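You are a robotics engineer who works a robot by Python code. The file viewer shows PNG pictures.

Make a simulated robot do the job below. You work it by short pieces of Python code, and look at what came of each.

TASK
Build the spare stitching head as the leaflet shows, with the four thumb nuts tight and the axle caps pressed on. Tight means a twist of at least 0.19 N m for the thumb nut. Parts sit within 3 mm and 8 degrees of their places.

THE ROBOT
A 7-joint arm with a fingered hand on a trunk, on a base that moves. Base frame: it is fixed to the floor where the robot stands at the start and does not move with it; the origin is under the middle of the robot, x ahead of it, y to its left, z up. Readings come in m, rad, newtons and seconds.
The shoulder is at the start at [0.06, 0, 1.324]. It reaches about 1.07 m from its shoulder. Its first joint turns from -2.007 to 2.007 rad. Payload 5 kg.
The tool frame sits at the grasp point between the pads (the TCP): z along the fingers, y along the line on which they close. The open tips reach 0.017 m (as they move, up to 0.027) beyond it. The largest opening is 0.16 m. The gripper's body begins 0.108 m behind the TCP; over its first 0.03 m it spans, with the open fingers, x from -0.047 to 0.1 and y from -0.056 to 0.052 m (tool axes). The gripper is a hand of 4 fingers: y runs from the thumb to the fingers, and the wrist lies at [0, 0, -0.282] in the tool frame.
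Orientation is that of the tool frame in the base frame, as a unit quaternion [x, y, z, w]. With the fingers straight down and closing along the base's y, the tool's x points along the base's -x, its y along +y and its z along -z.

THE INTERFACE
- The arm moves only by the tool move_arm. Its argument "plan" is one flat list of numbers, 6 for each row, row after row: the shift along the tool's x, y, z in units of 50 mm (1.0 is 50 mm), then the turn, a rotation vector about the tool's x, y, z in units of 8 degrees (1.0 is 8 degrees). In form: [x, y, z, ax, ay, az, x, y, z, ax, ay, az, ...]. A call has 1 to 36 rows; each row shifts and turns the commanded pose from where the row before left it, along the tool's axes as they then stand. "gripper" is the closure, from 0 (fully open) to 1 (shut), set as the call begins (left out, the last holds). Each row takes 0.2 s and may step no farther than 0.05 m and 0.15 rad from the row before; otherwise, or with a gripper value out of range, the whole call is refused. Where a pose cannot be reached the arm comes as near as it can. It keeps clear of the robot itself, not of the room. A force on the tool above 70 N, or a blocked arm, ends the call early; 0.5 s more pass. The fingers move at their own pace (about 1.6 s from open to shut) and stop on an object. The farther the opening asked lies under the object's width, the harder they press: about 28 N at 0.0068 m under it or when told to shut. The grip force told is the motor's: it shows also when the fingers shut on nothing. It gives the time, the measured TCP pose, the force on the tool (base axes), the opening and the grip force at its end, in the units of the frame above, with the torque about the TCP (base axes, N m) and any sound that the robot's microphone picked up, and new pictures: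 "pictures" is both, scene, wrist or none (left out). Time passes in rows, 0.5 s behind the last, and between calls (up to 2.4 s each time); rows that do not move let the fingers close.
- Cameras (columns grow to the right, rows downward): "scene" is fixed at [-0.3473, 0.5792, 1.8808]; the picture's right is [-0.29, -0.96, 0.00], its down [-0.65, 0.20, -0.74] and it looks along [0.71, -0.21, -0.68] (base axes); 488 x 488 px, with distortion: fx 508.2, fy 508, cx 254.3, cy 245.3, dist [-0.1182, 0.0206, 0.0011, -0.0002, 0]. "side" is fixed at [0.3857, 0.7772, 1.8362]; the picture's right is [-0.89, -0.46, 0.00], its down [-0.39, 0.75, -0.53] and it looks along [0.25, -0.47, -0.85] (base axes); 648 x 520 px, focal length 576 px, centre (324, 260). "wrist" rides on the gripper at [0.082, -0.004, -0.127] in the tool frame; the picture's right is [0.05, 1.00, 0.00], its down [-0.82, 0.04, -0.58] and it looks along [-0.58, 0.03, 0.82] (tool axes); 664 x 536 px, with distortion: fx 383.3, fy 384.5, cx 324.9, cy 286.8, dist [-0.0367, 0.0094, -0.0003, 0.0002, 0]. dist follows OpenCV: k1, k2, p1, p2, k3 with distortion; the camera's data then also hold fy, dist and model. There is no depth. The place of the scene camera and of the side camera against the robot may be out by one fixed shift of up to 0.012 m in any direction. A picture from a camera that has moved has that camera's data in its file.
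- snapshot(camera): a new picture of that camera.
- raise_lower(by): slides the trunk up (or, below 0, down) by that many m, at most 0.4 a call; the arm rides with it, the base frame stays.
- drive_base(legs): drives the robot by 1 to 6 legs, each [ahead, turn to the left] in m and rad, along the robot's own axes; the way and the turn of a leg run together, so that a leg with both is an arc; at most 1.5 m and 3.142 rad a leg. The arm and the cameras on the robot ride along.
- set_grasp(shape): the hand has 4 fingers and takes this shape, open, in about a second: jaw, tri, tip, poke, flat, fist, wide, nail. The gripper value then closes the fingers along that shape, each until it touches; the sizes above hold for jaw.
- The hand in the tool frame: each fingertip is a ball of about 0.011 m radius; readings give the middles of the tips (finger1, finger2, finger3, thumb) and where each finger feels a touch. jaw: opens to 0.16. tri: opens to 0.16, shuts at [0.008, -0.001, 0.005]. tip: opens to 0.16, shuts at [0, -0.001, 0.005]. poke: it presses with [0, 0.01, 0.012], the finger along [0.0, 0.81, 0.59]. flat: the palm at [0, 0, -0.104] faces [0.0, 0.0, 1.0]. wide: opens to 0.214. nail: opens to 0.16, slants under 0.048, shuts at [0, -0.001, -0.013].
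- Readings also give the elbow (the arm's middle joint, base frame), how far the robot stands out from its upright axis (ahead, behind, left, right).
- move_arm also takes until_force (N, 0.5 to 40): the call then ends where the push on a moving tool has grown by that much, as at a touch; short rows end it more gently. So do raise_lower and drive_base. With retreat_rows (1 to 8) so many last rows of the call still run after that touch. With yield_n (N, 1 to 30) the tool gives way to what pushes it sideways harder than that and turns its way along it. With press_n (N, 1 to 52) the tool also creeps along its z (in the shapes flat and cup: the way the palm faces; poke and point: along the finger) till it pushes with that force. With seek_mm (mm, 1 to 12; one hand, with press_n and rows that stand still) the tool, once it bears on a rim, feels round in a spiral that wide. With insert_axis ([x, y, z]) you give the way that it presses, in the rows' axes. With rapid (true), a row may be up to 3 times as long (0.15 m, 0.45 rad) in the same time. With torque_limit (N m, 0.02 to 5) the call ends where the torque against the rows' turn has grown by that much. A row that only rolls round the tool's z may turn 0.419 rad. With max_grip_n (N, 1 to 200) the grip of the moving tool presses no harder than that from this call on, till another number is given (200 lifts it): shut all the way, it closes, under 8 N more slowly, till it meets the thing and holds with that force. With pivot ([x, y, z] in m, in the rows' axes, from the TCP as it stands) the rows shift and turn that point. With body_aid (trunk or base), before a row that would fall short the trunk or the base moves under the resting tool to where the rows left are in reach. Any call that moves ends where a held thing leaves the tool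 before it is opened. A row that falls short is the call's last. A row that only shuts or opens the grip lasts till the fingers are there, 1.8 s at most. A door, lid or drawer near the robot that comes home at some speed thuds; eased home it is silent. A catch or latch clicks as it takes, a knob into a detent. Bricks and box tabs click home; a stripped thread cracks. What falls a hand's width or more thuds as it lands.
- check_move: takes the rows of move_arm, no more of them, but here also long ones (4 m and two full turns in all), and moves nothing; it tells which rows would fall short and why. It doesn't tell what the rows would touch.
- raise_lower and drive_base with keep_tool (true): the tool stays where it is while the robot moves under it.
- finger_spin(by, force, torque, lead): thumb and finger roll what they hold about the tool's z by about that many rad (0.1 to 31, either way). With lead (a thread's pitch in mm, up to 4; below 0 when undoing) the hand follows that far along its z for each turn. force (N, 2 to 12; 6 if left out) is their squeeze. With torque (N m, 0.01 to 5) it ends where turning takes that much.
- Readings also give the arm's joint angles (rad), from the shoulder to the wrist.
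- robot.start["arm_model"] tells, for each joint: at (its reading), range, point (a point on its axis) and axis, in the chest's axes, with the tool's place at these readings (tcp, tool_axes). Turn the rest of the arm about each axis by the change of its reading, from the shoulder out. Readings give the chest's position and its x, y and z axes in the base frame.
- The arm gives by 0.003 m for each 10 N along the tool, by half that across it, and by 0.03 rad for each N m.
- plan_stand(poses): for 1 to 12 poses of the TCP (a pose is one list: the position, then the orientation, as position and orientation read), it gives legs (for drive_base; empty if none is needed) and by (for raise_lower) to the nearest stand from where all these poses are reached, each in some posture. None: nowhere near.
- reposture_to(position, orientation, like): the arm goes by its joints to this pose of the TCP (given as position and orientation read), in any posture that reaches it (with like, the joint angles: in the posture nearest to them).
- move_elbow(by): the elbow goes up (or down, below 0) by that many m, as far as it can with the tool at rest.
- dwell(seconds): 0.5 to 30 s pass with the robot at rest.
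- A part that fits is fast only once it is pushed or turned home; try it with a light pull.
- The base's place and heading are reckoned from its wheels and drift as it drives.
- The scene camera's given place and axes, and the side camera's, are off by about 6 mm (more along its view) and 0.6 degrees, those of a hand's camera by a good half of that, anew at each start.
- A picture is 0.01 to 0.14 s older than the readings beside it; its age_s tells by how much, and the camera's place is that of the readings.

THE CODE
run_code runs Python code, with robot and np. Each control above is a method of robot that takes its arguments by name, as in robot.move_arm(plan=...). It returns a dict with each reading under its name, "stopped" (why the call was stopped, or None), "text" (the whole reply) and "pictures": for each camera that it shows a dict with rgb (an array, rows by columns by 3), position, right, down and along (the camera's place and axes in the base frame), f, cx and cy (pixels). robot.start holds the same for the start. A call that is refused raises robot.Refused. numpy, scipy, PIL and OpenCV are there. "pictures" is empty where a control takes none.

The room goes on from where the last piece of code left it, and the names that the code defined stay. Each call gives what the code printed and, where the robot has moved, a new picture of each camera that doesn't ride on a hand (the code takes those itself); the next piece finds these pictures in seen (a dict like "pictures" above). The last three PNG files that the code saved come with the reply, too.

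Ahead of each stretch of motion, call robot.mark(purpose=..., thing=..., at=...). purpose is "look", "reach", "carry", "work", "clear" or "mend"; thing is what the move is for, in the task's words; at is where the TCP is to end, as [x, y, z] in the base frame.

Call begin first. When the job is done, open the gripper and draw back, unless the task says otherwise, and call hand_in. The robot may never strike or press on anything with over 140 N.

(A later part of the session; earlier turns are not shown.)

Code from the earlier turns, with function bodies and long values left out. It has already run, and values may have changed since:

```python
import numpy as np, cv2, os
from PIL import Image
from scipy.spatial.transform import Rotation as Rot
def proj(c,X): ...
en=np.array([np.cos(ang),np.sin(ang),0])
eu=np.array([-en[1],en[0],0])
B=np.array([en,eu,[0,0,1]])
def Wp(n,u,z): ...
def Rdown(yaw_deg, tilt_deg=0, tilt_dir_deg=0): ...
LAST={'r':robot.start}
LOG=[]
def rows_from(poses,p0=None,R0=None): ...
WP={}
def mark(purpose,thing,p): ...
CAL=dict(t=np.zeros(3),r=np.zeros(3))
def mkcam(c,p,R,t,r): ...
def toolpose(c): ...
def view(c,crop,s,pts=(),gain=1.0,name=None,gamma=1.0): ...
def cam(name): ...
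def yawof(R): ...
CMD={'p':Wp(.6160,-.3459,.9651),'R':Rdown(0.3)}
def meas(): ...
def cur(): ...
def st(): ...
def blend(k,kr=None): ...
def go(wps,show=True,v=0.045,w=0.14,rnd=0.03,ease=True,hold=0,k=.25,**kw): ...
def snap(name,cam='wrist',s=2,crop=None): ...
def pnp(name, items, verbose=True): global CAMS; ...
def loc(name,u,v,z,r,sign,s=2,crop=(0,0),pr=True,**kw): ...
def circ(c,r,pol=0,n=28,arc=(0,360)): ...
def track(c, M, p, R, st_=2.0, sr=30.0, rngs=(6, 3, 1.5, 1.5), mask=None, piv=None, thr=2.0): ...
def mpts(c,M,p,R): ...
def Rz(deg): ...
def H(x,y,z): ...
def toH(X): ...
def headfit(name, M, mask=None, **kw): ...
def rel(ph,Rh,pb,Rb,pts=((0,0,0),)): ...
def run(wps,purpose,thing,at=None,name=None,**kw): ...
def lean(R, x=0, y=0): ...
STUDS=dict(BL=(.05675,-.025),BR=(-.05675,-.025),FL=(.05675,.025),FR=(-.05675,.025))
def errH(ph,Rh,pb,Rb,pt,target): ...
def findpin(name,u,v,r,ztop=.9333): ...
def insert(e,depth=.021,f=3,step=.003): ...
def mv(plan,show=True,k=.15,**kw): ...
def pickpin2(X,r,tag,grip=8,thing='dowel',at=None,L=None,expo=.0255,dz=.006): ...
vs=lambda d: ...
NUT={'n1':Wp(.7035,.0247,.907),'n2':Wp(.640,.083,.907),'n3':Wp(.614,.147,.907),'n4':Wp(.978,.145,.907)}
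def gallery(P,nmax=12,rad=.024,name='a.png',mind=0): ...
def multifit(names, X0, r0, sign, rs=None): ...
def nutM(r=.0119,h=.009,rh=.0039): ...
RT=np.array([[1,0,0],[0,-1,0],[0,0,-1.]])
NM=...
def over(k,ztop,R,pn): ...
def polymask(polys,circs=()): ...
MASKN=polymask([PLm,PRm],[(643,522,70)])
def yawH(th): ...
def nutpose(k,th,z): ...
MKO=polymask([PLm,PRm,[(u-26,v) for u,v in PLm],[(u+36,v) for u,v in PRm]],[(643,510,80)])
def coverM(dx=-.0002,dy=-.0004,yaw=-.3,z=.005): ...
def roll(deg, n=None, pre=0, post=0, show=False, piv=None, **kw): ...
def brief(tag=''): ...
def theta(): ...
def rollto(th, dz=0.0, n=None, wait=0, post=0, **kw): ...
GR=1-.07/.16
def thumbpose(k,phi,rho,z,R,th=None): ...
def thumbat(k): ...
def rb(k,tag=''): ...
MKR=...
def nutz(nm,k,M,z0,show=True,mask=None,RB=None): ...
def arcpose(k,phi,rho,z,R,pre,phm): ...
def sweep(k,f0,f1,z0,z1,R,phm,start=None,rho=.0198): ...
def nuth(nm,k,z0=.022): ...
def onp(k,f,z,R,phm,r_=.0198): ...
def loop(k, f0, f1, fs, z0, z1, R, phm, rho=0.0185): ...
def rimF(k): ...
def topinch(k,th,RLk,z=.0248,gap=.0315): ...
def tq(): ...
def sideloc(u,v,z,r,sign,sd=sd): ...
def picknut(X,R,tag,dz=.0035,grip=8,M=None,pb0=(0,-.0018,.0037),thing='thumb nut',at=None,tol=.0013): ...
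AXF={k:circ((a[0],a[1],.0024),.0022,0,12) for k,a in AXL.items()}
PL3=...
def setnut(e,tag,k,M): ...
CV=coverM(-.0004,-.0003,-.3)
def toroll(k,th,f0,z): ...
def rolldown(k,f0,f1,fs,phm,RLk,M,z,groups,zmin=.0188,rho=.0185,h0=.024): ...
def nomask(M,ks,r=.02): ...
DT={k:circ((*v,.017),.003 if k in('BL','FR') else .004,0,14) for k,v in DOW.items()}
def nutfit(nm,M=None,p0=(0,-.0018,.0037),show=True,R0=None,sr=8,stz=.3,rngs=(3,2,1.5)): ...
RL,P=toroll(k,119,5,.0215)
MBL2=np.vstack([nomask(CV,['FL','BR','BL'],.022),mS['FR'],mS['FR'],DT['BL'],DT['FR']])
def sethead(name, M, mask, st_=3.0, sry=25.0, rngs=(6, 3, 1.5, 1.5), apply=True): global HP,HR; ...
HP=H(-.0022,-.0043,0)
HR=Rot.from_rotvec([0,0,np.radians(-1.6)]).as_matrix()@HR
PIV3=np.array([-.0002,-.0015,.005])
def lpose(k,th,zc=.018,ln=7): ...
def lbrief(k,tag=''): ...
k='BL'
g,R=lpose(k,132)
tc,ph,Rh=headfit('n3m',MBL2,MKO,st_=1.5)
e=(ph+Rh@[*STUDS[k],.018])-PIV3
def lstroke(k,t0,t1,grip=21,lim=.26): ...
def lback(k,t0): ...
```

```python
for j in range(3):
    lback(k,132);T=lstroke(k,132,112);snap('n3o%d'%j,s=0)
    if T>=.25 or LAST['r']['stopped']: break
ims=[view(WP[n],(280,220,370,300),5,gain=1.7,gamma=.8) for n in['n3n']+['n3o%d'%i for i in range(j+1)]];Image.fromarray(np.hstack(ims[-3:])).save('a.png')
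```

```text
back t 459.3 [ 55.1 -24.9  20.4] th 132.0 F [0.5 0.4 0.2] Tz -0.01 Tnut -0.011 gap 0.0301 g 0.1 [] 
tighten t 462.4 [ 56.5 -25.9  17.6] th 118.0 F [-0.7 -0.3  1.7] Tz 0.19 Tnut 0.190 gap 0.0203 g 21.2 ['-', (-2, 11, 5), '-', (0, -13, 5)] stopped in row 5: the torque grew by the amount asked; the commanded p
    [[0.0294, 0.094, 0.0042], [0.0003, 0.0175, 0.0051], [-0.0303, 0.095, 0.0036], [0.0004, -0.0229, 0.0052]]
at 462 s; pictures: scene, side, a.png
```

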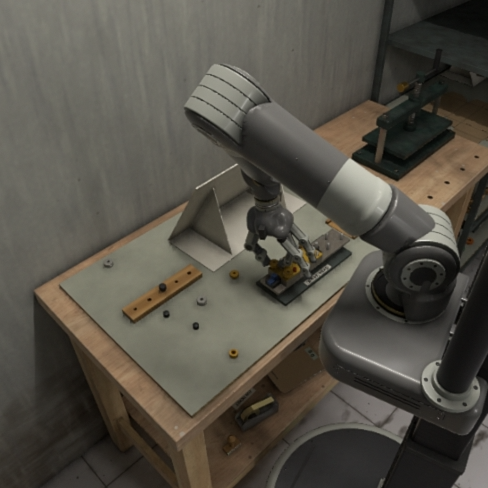

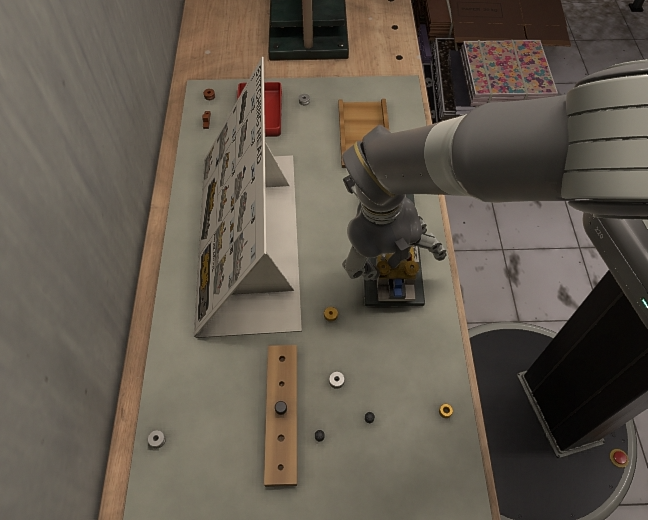

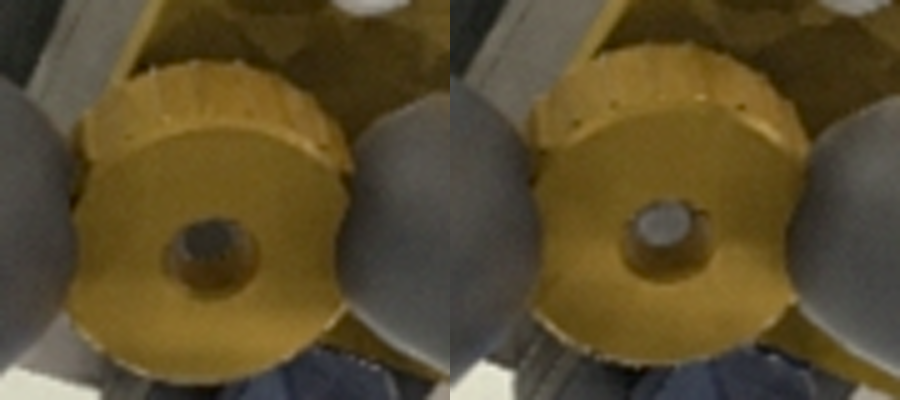

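```python
P=[lpose(k,t) for t in(115.5,113,111)];mv(rows_from(P),k=0,show=False,torque_limit=.16);T=lbrief(k,'on')
if T<.25:
    if LAST['r']['stopped']: CMD['p'],CMD['R']=lpose(k,(yawof(meas()[1])-yawH(0)-120+180)%360-180+120)
    lback(k,130);T=lstroke(k,130,112,grip=22,lim=.36)
snap('n3p',s=0)
ims=[view(WP[n],(280,220,370,300),5,gain=1.7,gamma=.8) for n in['n3o0','n3p']];Image.fromarray(np.hstack(ims[-3:])).save('a.png')
```

```text
on t 463.6 [ 56.6 -25.9  17.8] th 111.4 F [ 0.8 -2.7  0.1] Tz 0.36 Tnut 0.362 gap 0.0207 g 20.5 ['-', (-1, 12, 5), '-', (2, -14, 5)]
at 464 s; pictures: scene, side, a.png
```

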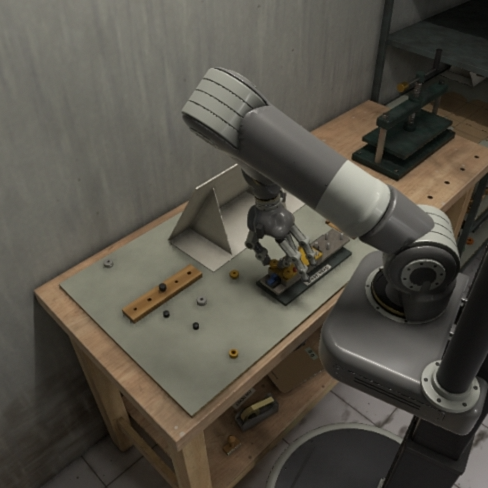

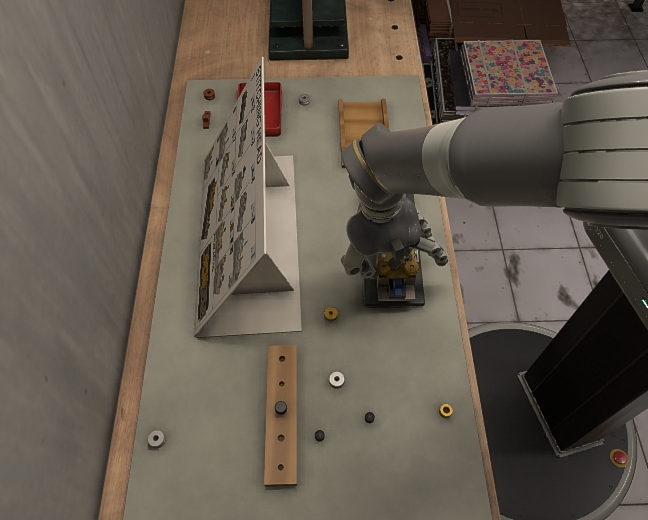

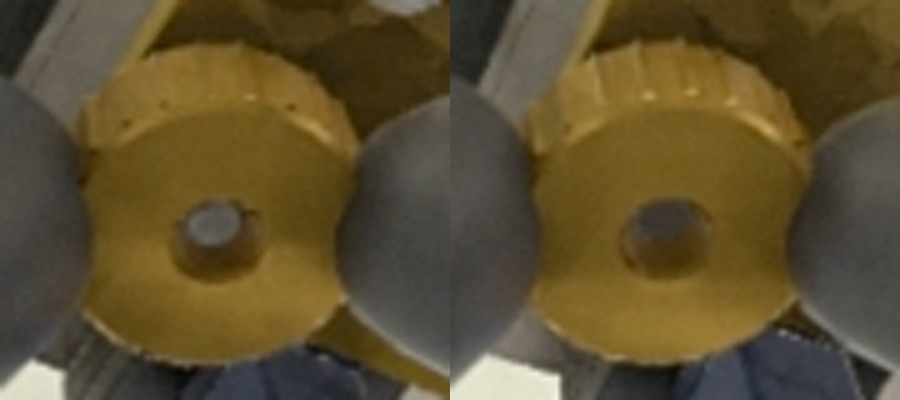

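```python
keys=set()
for t in LOG:
    for l in t.split('\n'): keys.add(l.split(':')[0])
print([k_ for k_ in keys if not k_.startswith('stopped in')])
print([(i,l) for i,t in enumerate(LOG) for l in t.split('\n') if any(w in l.lower() for w in('crack','sound','click','thud','heard','short'))][-10:],len(LOG))
print(LOG[-9][:1500])
```

```text
['finger_gap', 'gripper_force', 'joint angles', 'elbow', 'stands out', 'orientation', 'mean force', 'ft_torque', 'shape', 'ft_force', 'robot x, y, heading', 'fingertips', "joints allow a turn about the tool's z of", 'clock', 'chest axes', 'position', 'chest position', 'touch', 'trunk travel left (down, up)']
[] 194
clock: 452.2
position: [0.5072, 0.2646, 1.0046]
orientation: [0.954, -0.273, -0.033, 0.117]
ft_force: [0.5, 0.0, -0.4]
ft_torque: [0.02, -0.01, -0.03]
finger_gap: 0.0696
gripper_force: 0.0
shape: tip
fingertips: [[0.03, 0.1243, -0.0147], [-0.0004, 0.0452, 0.0059], [-0.0299, 0.1236, -0.0145], [0.0005, -0.0477, 0.004]]
joint angles: [-0.539, 0.906, -1.021, 2.229, 0.642, 0.948, 1.518]
elbow: [0.2836, 0.4523, 1.5439]
joints allow a turn about the tool's z of: [2.269, -6.109]
trunk travel left (down, up): [-0.932, 0.058]
robot x, y, heading: [0.1211, 0.1146, 0.758]
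stands out: [0.51, 0.302, 0.345, 0.345]
chest position: [0.1208, 0.1155, 1.3228]
chest axes: [[0.7257, 0.6881, 0.0], [-0.6881, 0.7257, -0.0001], [0.0, 0.0001, 1.0]]
at 464 s; pictures: none, as the robot has not moved
```

```python
p,R=cur();mark('clear','thumb nut',p+[0,0,.05])
g,Rr=lpose('BL',117)
mv(rows_from([(p+[0,0,2e-5],R),(p,R),(g+[0,0,.004],Rr),(g+[0,0,.016],Rr)]),gripper=1-.030/.16,k=0,show=False);lbrief('BL','open')
R1=Rdown(178);X=NUT['n1'];g1=X+[0,0,.0039]-R1@[0,-.0018,0]
wps=[(g+[0,0,.05],Rdown(-50)),(Wp(.615,.0,1.035),Rdown(55)),(Wp(.635,.025,1.02),Rdown(150)),(Wp(.695,.026,.985),R1),(g1+[0,0,.036],R1)]
run(wps,'reach','thumb nut',at=g1,rnd=.02,w=.145,gripper=1-.039/.16,k=.15)
snap('n1a');c=cam('n1a');uv=proj(c,X)*2+.5;X=loc('n1a',*uv,.907,.0038,1)
```

```text
open t 465.5 [ 54.9 -23.2  37.6] th 116.7 F [-0.2 -0.1 -0.3] Tz 0.01 Tnut 0.011 gap 0.0306 g 0.0 [] 
t 472.4 nuz [0.7033 0.0254 0.9474] yaw 177.57 cmd-meas [ 0.1  1.  -0.5] 0.43 zax [0.0055 0.0047] F [ 0.3 -0.5  0.4] T [-0.02 -0.01  0.01] gap 0.0395 grip 0.0 stopped: None
   tips [0.0009, 0.0298, 0.0065] [0.0, -0.0326, 0.004] q [0.346, 0.756, 0.044, 1.99, -0.185, 0.456, -1.648] 
n1a [0.7033 0.0246 0.907 ] d 7.89 err 0.03 moved 0.1px
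at 472 s; pictures: scene, side, n1a.png
```

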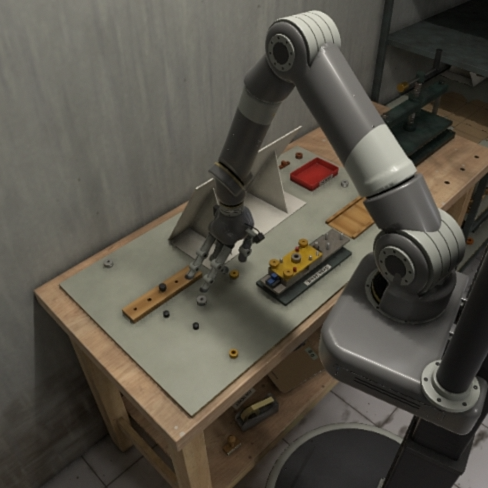

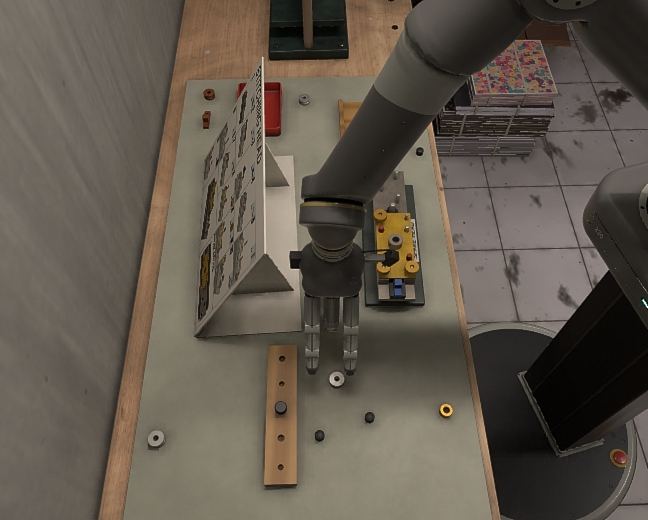

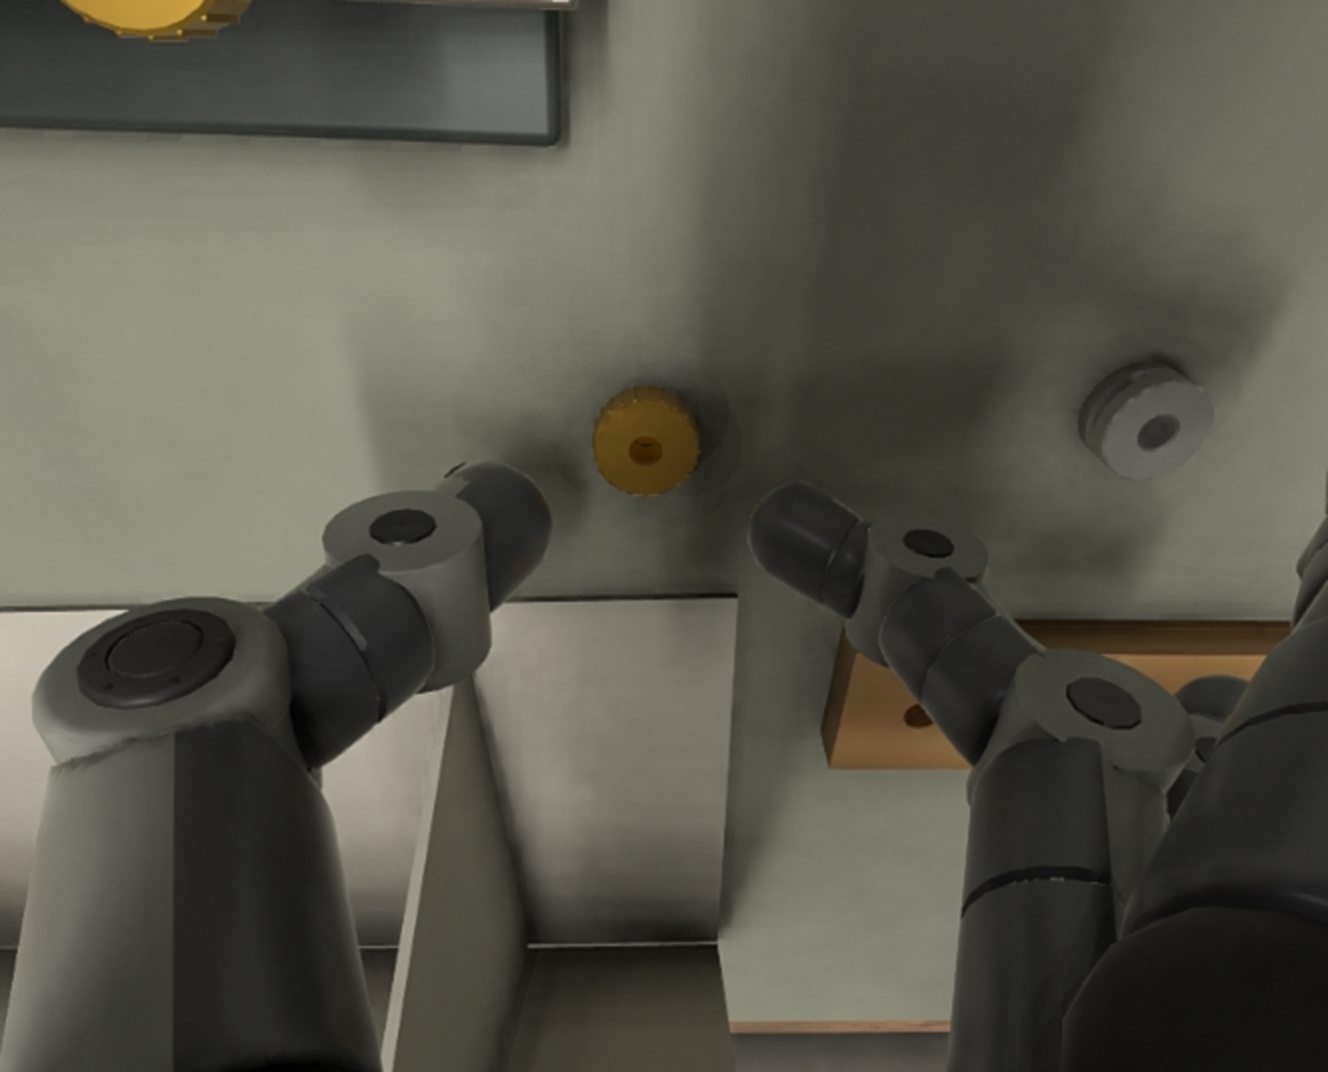

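```python
pb=picknut(X,R1,'n1',dz=.0037)
assert abs(pb[0])<.0017
mark('carry','thumb nut',H(*STUDS['FR'],.027))
mv([0]*6,gripper=1,max_grip_n=8,k=0)
p,R=cur()
go([(p+[0,0,.008],R),(p+[0,0,.03],R)],v=.015,ease=False,k=0,show=False)
snap('n1d',s=0);pb,Rb,a=nutfit('n1d');Image.fromarray(a).save('a.png')
assert LAST['r']['finger_gap']>.017
RB_=Rdown(yawH(-57));pn=np.array([pb[0],pb[1],.0037]);g=over('FR',.0178+.015+.004,RB_,pn)
run([(Wp(.69,.02,1.012),R),(Wp(.60,-.09,1.02),Rdown(140)),(g+[0,0,.025],RB_),(g+[0,0,.006],RB_)],'carry','thumb nut',at=g-[0,0,.013],k=.1)
go([(g,RB_)],v=.004,ease=False,k=.1);snap('n1e')
MFR=np.vstack([nomask(CV,['FL','BR','BL'],.024),PL3,DT['BL'],DT['FR'],vs(AXF)])
tc,ph,Rh=headfit('n1e',MFR,MASKN,rngs=(5,2.5,1.5),st_=1.5,sr=np.array([4,4,8.]))
pb,Rb,b=nutfit('n1e')
print('err',np.round(errH(ph,Rh,pb,RT,(0,0,-.015),(*STUDS['FR'],.0178))*1000,2))
view(WP['n1e'],(200,0,664,420),3,[(mpts(tc,MFR,ph,Rh),(255,0,0)),(mpts(tc,NM,pb,Rb),(0,255,255)),(mpts(tc,circ((*STUDS['FR'],.005),.003),ph,Rh),(0,255,0))],gamma=.7,name='b.png');0
```

```text
t 474.7 nuz [0.7046 0.0258 0.9122] yaw 177.79 cmd-meas [-1.3  0.7 -1.5] 0.21 zax [0.0069 0.0022] F [ 0.3 -0.1 -0.5] T [-0.01 -0.    0.  ] gap 0.0395 grip 0.0 stopped: None
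   tips [0.0009, 0.0298, 0.0065] [0.0, -0.0326, 0.004] q [0.342, 0.841, 0.042, 1.96, -0.182, 0.387, -1.625] 
in tool [ 0.5 -1.9  4.8] 0.15
t 476.4 nuz [0.7047 0.0258 0.9122] yaw 177.79 cmd-meas [-1.1  0.5 -1.2] 0.16 zax [0.0069 0.0022] F [ 0.5 -0.7  0.2] T [-0.03 -0.02  0.02] gap 0.0217 grip 7.9 stopped: None
   tips [0.0, 0.0201, 0.0057] [-0.0003, -0.023, 0.004] q [0.342, 0.841, 0.042, 1.96, -0.182, 0.387, -1.625] {'mean force': [0.15, -0.22, 0.14], 'touch': [None, [0.0005, 0.012, 0.0061], None, [0.0012, -0.0127, 0.004]]}
n1d [ 1.34 -1.12  3.75] 0.17 [0.4 1.3]
t 480.0 nuz [ 0.5581 -0.1418  1.0012] yaw 120.95 cmd-meas [-1.3  1.2 -1.3] 0.14 zax [0.0014 0.0014] F [-0.5 -0.7 -0.1] T [-0.01 -0.    0.02] gap 0.0226 grip 7.7 stopped: None
   tips [0.0, 0.0201, 0.0057] [-0.0003, -0.023, 0.004] q [0.641, 0.517, -0.147, 2.297, 0.126, 0.393, -1.377] {'touch': [None, [0.0001, 0.0126, 0.0058], None, [0.0003, -0.0132, 0.004]]}
t 480.6 nuz [ 0.5573 -0.1409  0.9938] yaw 121.18 cmd-meas [-0.5  0.3  0.1] -0.08 zax [0.0028 0.0029] F [ 1.1 -0.1  0.1] T [-0.    0.01  0.  ] gap 0.0226 grip 8.0 stopped: None
   tips [0.0, 0.0201, 0.0057] [-0.0003, -0.023, 0.004] q [0.648, 0.532, -0.138, 2.297, 0.134, 0.375, -1.377] {'touch': [None, [-0.0002, 0.0118, 0.0067], None, [0.0008, -0.0126, 0.0041]]}
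head {'n': 249, 'med': 0.16, 'd': array([ 0.1, -0.4, -0.8,  3.9, -1.4,  2.6]), 'sd': array([0.15, 0.13, 0.28, 2.37, 2.18, 1.2 ])} tool [ 0.5579 -0.1399  0.9932] yaw 121.27 cmd-true [-1.1 -0.8  0.7] -0.17
n1e [ 1.15 -1.01  3.7 ] 0.37 [0.6 1.2]
err [-0.77  1.36 -3.32]
at 481 s; pictures: scene, side, a.png, n1e.png, b.png
```

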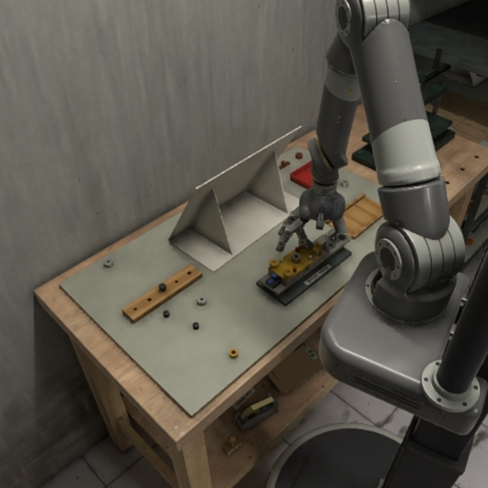

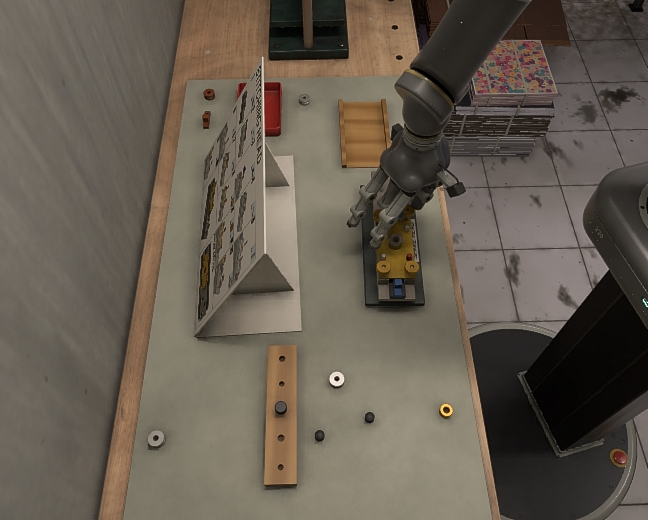

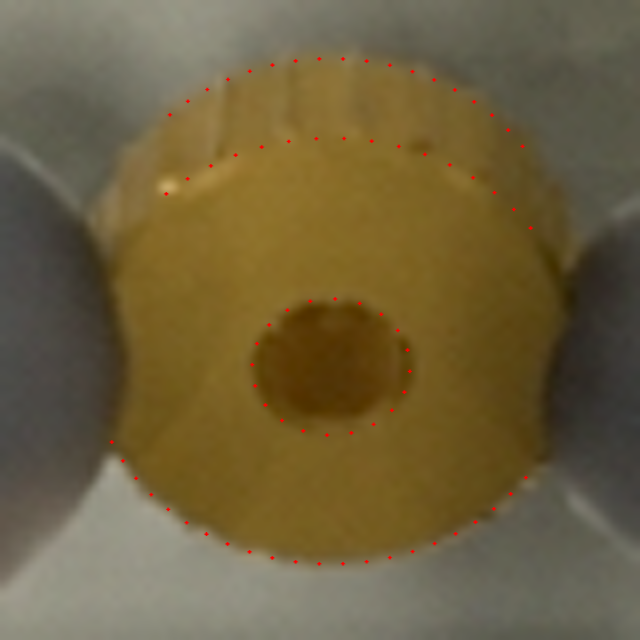

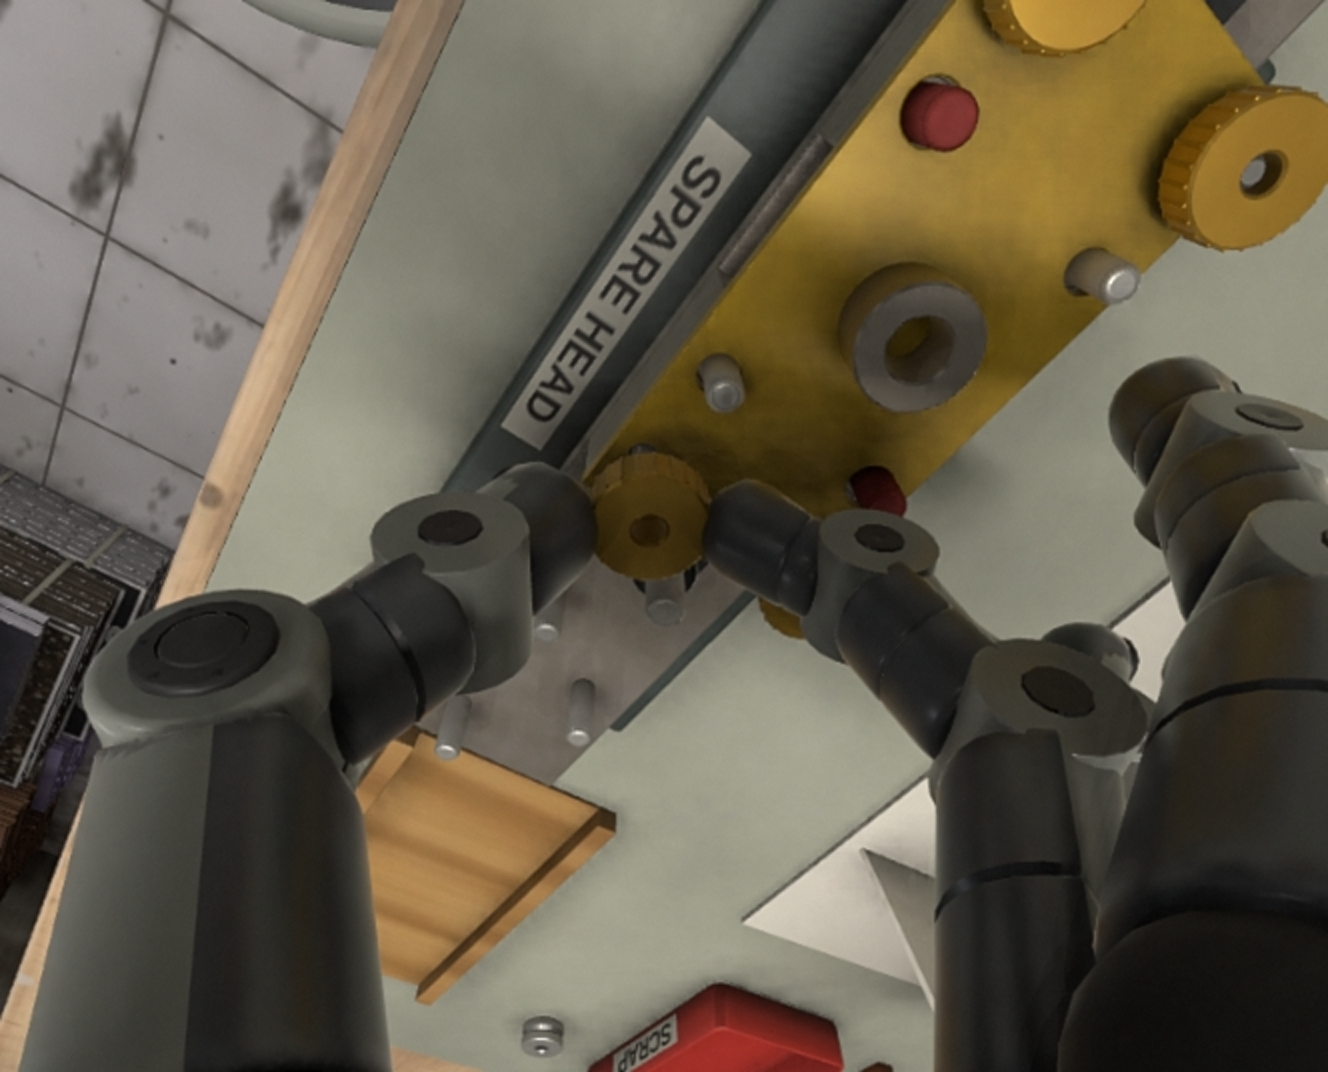

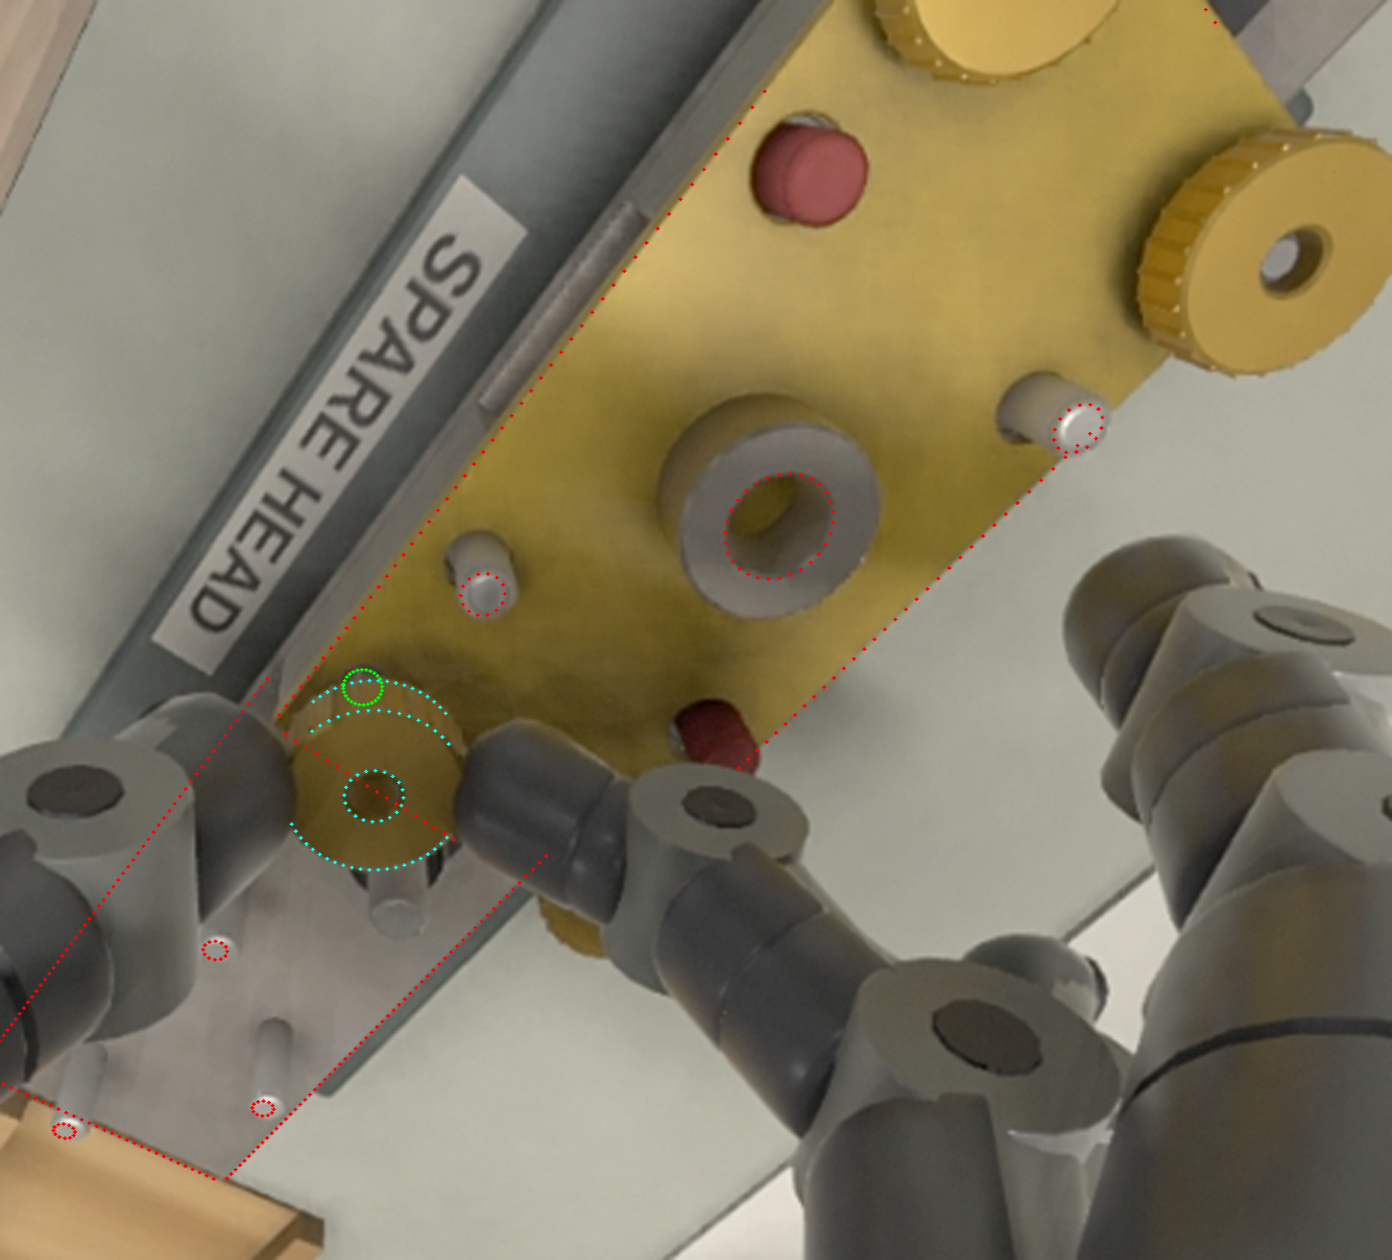

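```python
a=setnut((.0002,.0007),'n1f','FR',MFR);brief();snap('n1f2');0
```

```text
t 483.0 nuz [ 0.5566 -0.1407  0.9829] yaw 121.18 cmd-meas [-0.4  0.3  0. ] -0.07 zax [0.0042 0.0015] F [ 2.1 -1.3  1.4] T [ 0.02 -0.    0.02] gap 0.0223 grip 7.5 stopped: stopped in row 9: the force on the tool changed by as much as was asked; the commanded pose now lies on the row's line, as far along as the tool got
   tips [-0.0001, 0.0197, 0.0055] [0.0003, -0.0224, 0.0026] q [0.661, 0.565, -0.122, 2.292, 0.15, 0.34, -1.375] {'touch': [None, [-0.0007, 0.0113, 0.0066], None, [0.0012, -0.0137, 0.0032]], 'stopped in row 9': "the force on the tool changed by as much as was asked; the commanded pose now lies on the row's line, as far along as the tool got"}
head {'n': 246, 'med': 0.18, 'd': array([ 0.2, -1.1, -1. ,  0.4,  0.9,  0.9]), 'sd': array([0.14, 0.12, 0.27, 2.23, 2.15, 1.2 ])} tool [ 0.5579 -0.1403  0.9817] yaw 121.22 cmd-true [-1.8 -0.1  1.2] -0.11
n1f [ 0.75 -1.83  3.67] 0.43 [-0.2 -1.1]
in head: rot [-0.6   1.45 33.12] [array([-57.28,  24.12,  24.64])]
n1f top 25.98 lateral 0.30 d 7.88 err 0.05
 t 483.0 [-58.2  25.   29.5] th -56.9 F [-1.2 -2.2  1.4] Tz 0.02 gap 0.0223 g 7.5 ['-', (-1, 11, 7), '-', (1, -14, 3)] stopped in row 9: the force on the tool changed by as much as was aske
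at 483 s; pictures: scene, side, n1f2.png
```

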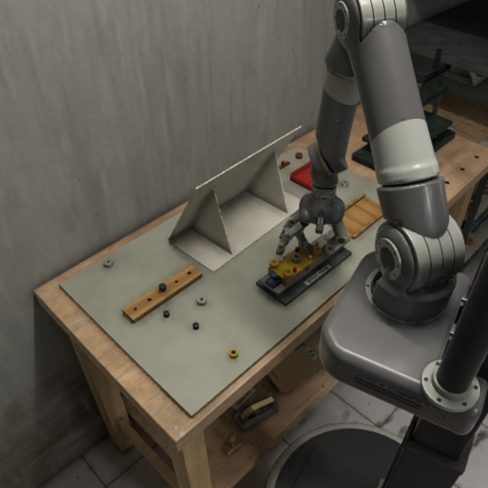

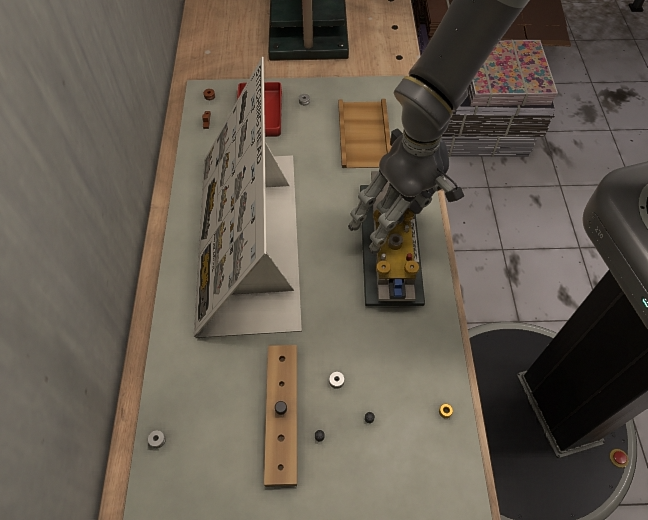

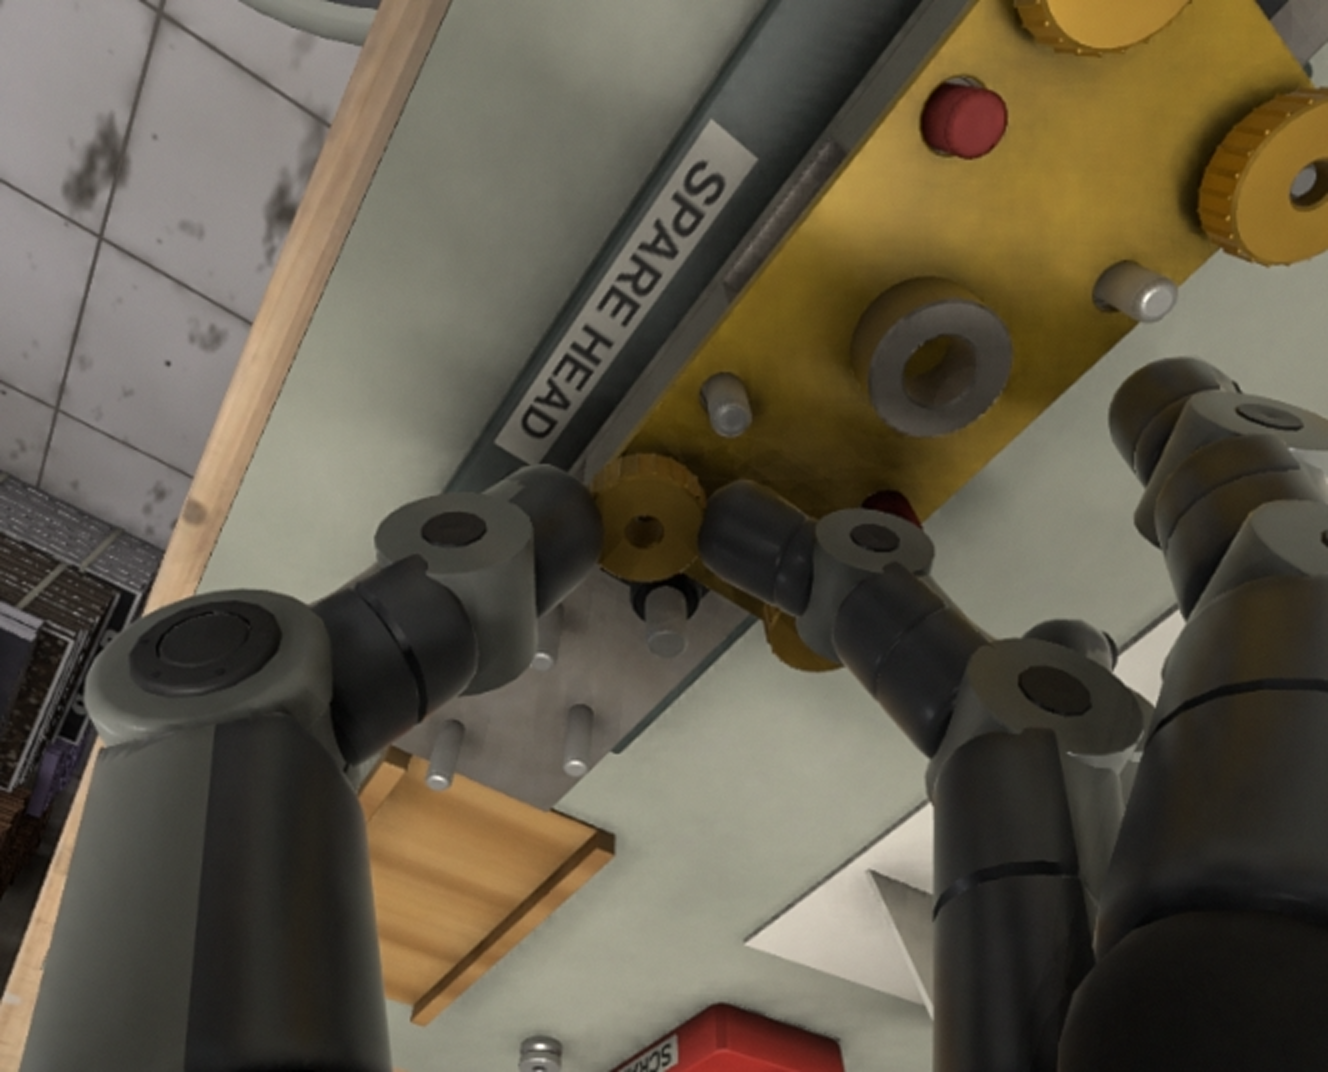

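```python
k='FR';p,R=cur();mark('work','thumb nut',p-[0,0,.003])
p1=p+HR@[-.0005,-.0009,0]
mv(rows_from([(p1-[0,0,z],R) for z in(.0005,.0015,.0025,.0035)]),until_force=3,k=.2,show=False);brief('press')
PIV=np.array([.0003,-.0017,0])
rollto(-66,n=1,torque_limit=.15);brief('start')
snap('n1g',s=0);tc,ph,Rh=headfit('n1g',MFR,MASKN,rngs=(3,2,1.5),st_=1.5,sr=np.array([4,4,8.]));pb,Rb,a=nutfit('n1g',sr=40);rel(ph,Rh,pb,Rb);nuth('n1g','FR',.025);Image.fromarray(a).save('a.png')
```

```text
press t 484.3 [-58.5  25.1  29.3] th -56.9 F [-1.1 -0.6  1. ] Tz 0.04 gap 0.0224 g 7.8 ['-', (-2, 11, 6), '-', (1, -14, 3)] stopped in row 4: the force on the tool changed by as much as was aske 
start t 485.1 [-60.   24.1  28.7] th -66.0 F [-1.  -2.1  0. ] Tz 0.01 gap 0.0224 g 8.0 ['-', (0, 11, 6), '-', (0, -14, 2)]  
head {'n': 265, 'med': 0.16, 'd': array([-0.7, -1.4, -0.3,  0.3, -0.7,  0.7]), 'sd': array([0.16, 0.11, 0.24, 2.29, 1.92, 1.13])} tool [ 0.5578 -0.1413  0.9815] yaw 112.17 cmd-true [-1.1  0.3  1.1] -0.08
n1g [ 1.12 -1.74  3.69] 0.36 [-10.4  -8.9]
in head: rot [-1.34  1.77 24.06] [array([-57.57,  24.27,  24.44])]
n1g top 26.16 lateral 0.23 d 7.86 err 0.03
at 485 s; pictures: scene, side, a.png
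```

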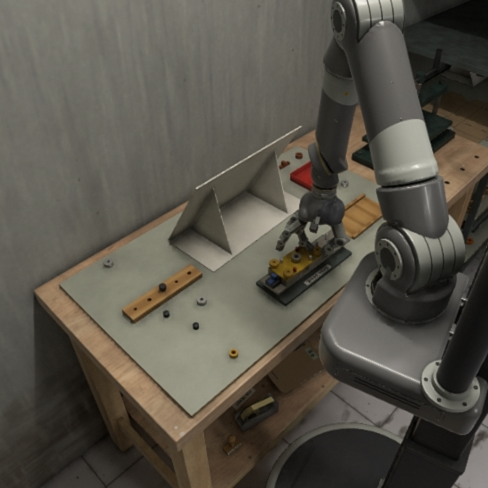

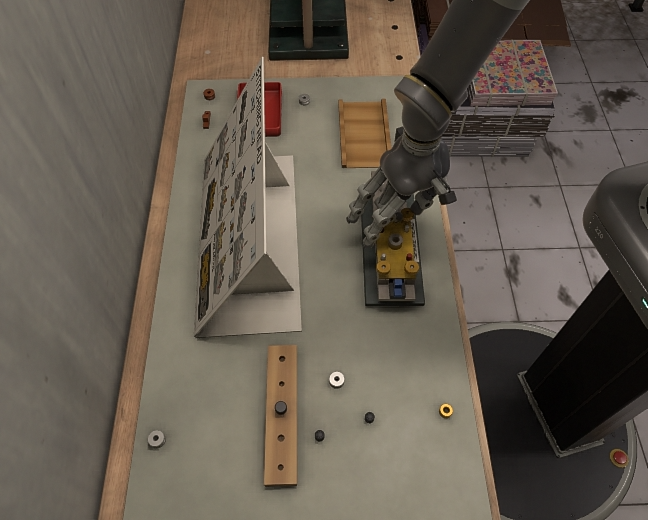

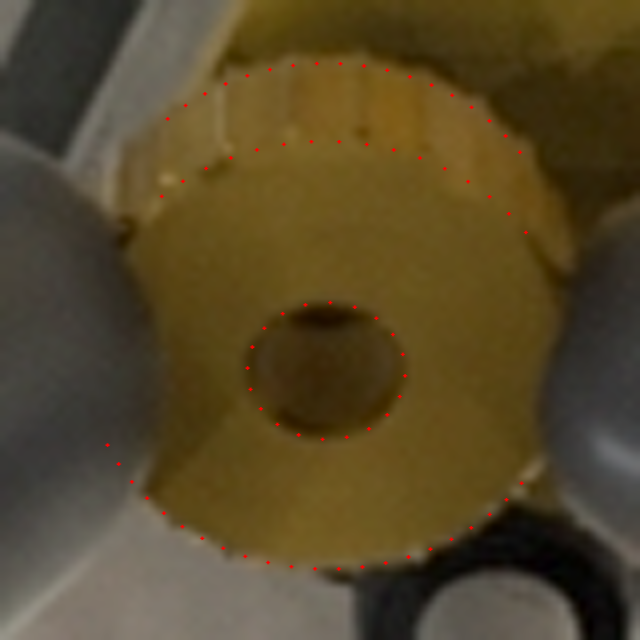

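```python
RL,P=toroll(k,-61,180,.0215);phm=119
P+=[onp(k,178,.0215,RL,phm,.0207)]+[onp(k,f,.0215,RL,phm,.0195) for f in(161,145,129)]
print(robot.check_move(plan=rows_from(P+loop(k,180,60,129,.0215,.0185,RL,phm)))['text'][:22])
mv(rows_from(P)+[0]*12,gripper=GR,k=0,show=False);rb(k)
MFR2=np.vstack([nomask(CV,['FL','BR','BL','FR'],.022),DT['BL'],DT['FR'],PL3])
snap('n1h');headfit('n1h',MFR2,MKR|MKO,rngs=(5,2.5,1.5),st_=2.5,sr=np.array([4,4,4.]));h=nuth('n1h',k,.025)
assert 3<rimF(k)[0]<11
z,h=rolldown(k,180,60,129,phm,RL,MFR2,.0215,[2,2,2,2],h0=h,rho=.0195)
snap('n1i');0
```

```text
lean t 487.6 phi 121 rho 27.6 z 22.4 Fr 0.7 Ft -1.1 Fz 1.0 [0.0009, -0.0287, 0.0043] [] 
every row is in reach

 t 490.5 phi 132 rho 23.1 z 19.3 Fr 6.8 Ft 1.2 Fz -0.1 [-0.0005, -0.0515, 0.0039] ['-', '-', '-', (2, -42, 6)] 
head {'n': 188, 'med': 0.09, 'd': array([-0. , -0.8, -0.7,  1.8,  0.9,  1.4]), 'sd': array([0.13, 0.13, 0.25, 2.5 , 2.18, 0.87])} tool [ 0.5814 -0.1317  0.9883] yaw 117.15 cmd-true [1.4 2.  2.1] -0.05
n1h top 25.76 lateral 0.29 d 7.84 err 0.04
 t 497.0 phi 136 rho 24.4 z 19.6 Fr 7.7 Ft 2.4 Fz 1.1 [-0.0005, -0.0515, 0.0039] ['-', '-', '-', (0, -41, 7)] 
roll top 24.78 lateral 0.26 d 7.76 err 0.03
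 t 503.3 phi 135 rho 20.9 z 17.4 Fr 2.8 Ft 0.9 Fz 0.4 [0.0, -0.0491, 0.0039] ['-', '-', '-', (3, -42, 6)] 
roll top 24.06 lateral 0.33 d 7.78 err 0.05
 t 509.8 phi 134 rho 22.2 z 16.1 Fr 5.1 Ft 1.8 Fz -0.2 [0.0003, -0.0501, 0.0037] ['-', '-', '-', (2, -40, 6)] 
roll top 23.61 lateral 0.41 d 7.73 err 0.04
 t 516.1 phi 130 rho 21.5 z 17.1 Fr 2.7 Ft 1.5 Fz 0.6 [0.0003, -0.0501, 0.0037] ['-', '-', '-', (2, -42, 6)] 
roll top 22.89 lateral 0.28 d 7.78 err 0.04
at 516 s; pictures: scene, side, n1h.png, n1i.png
```

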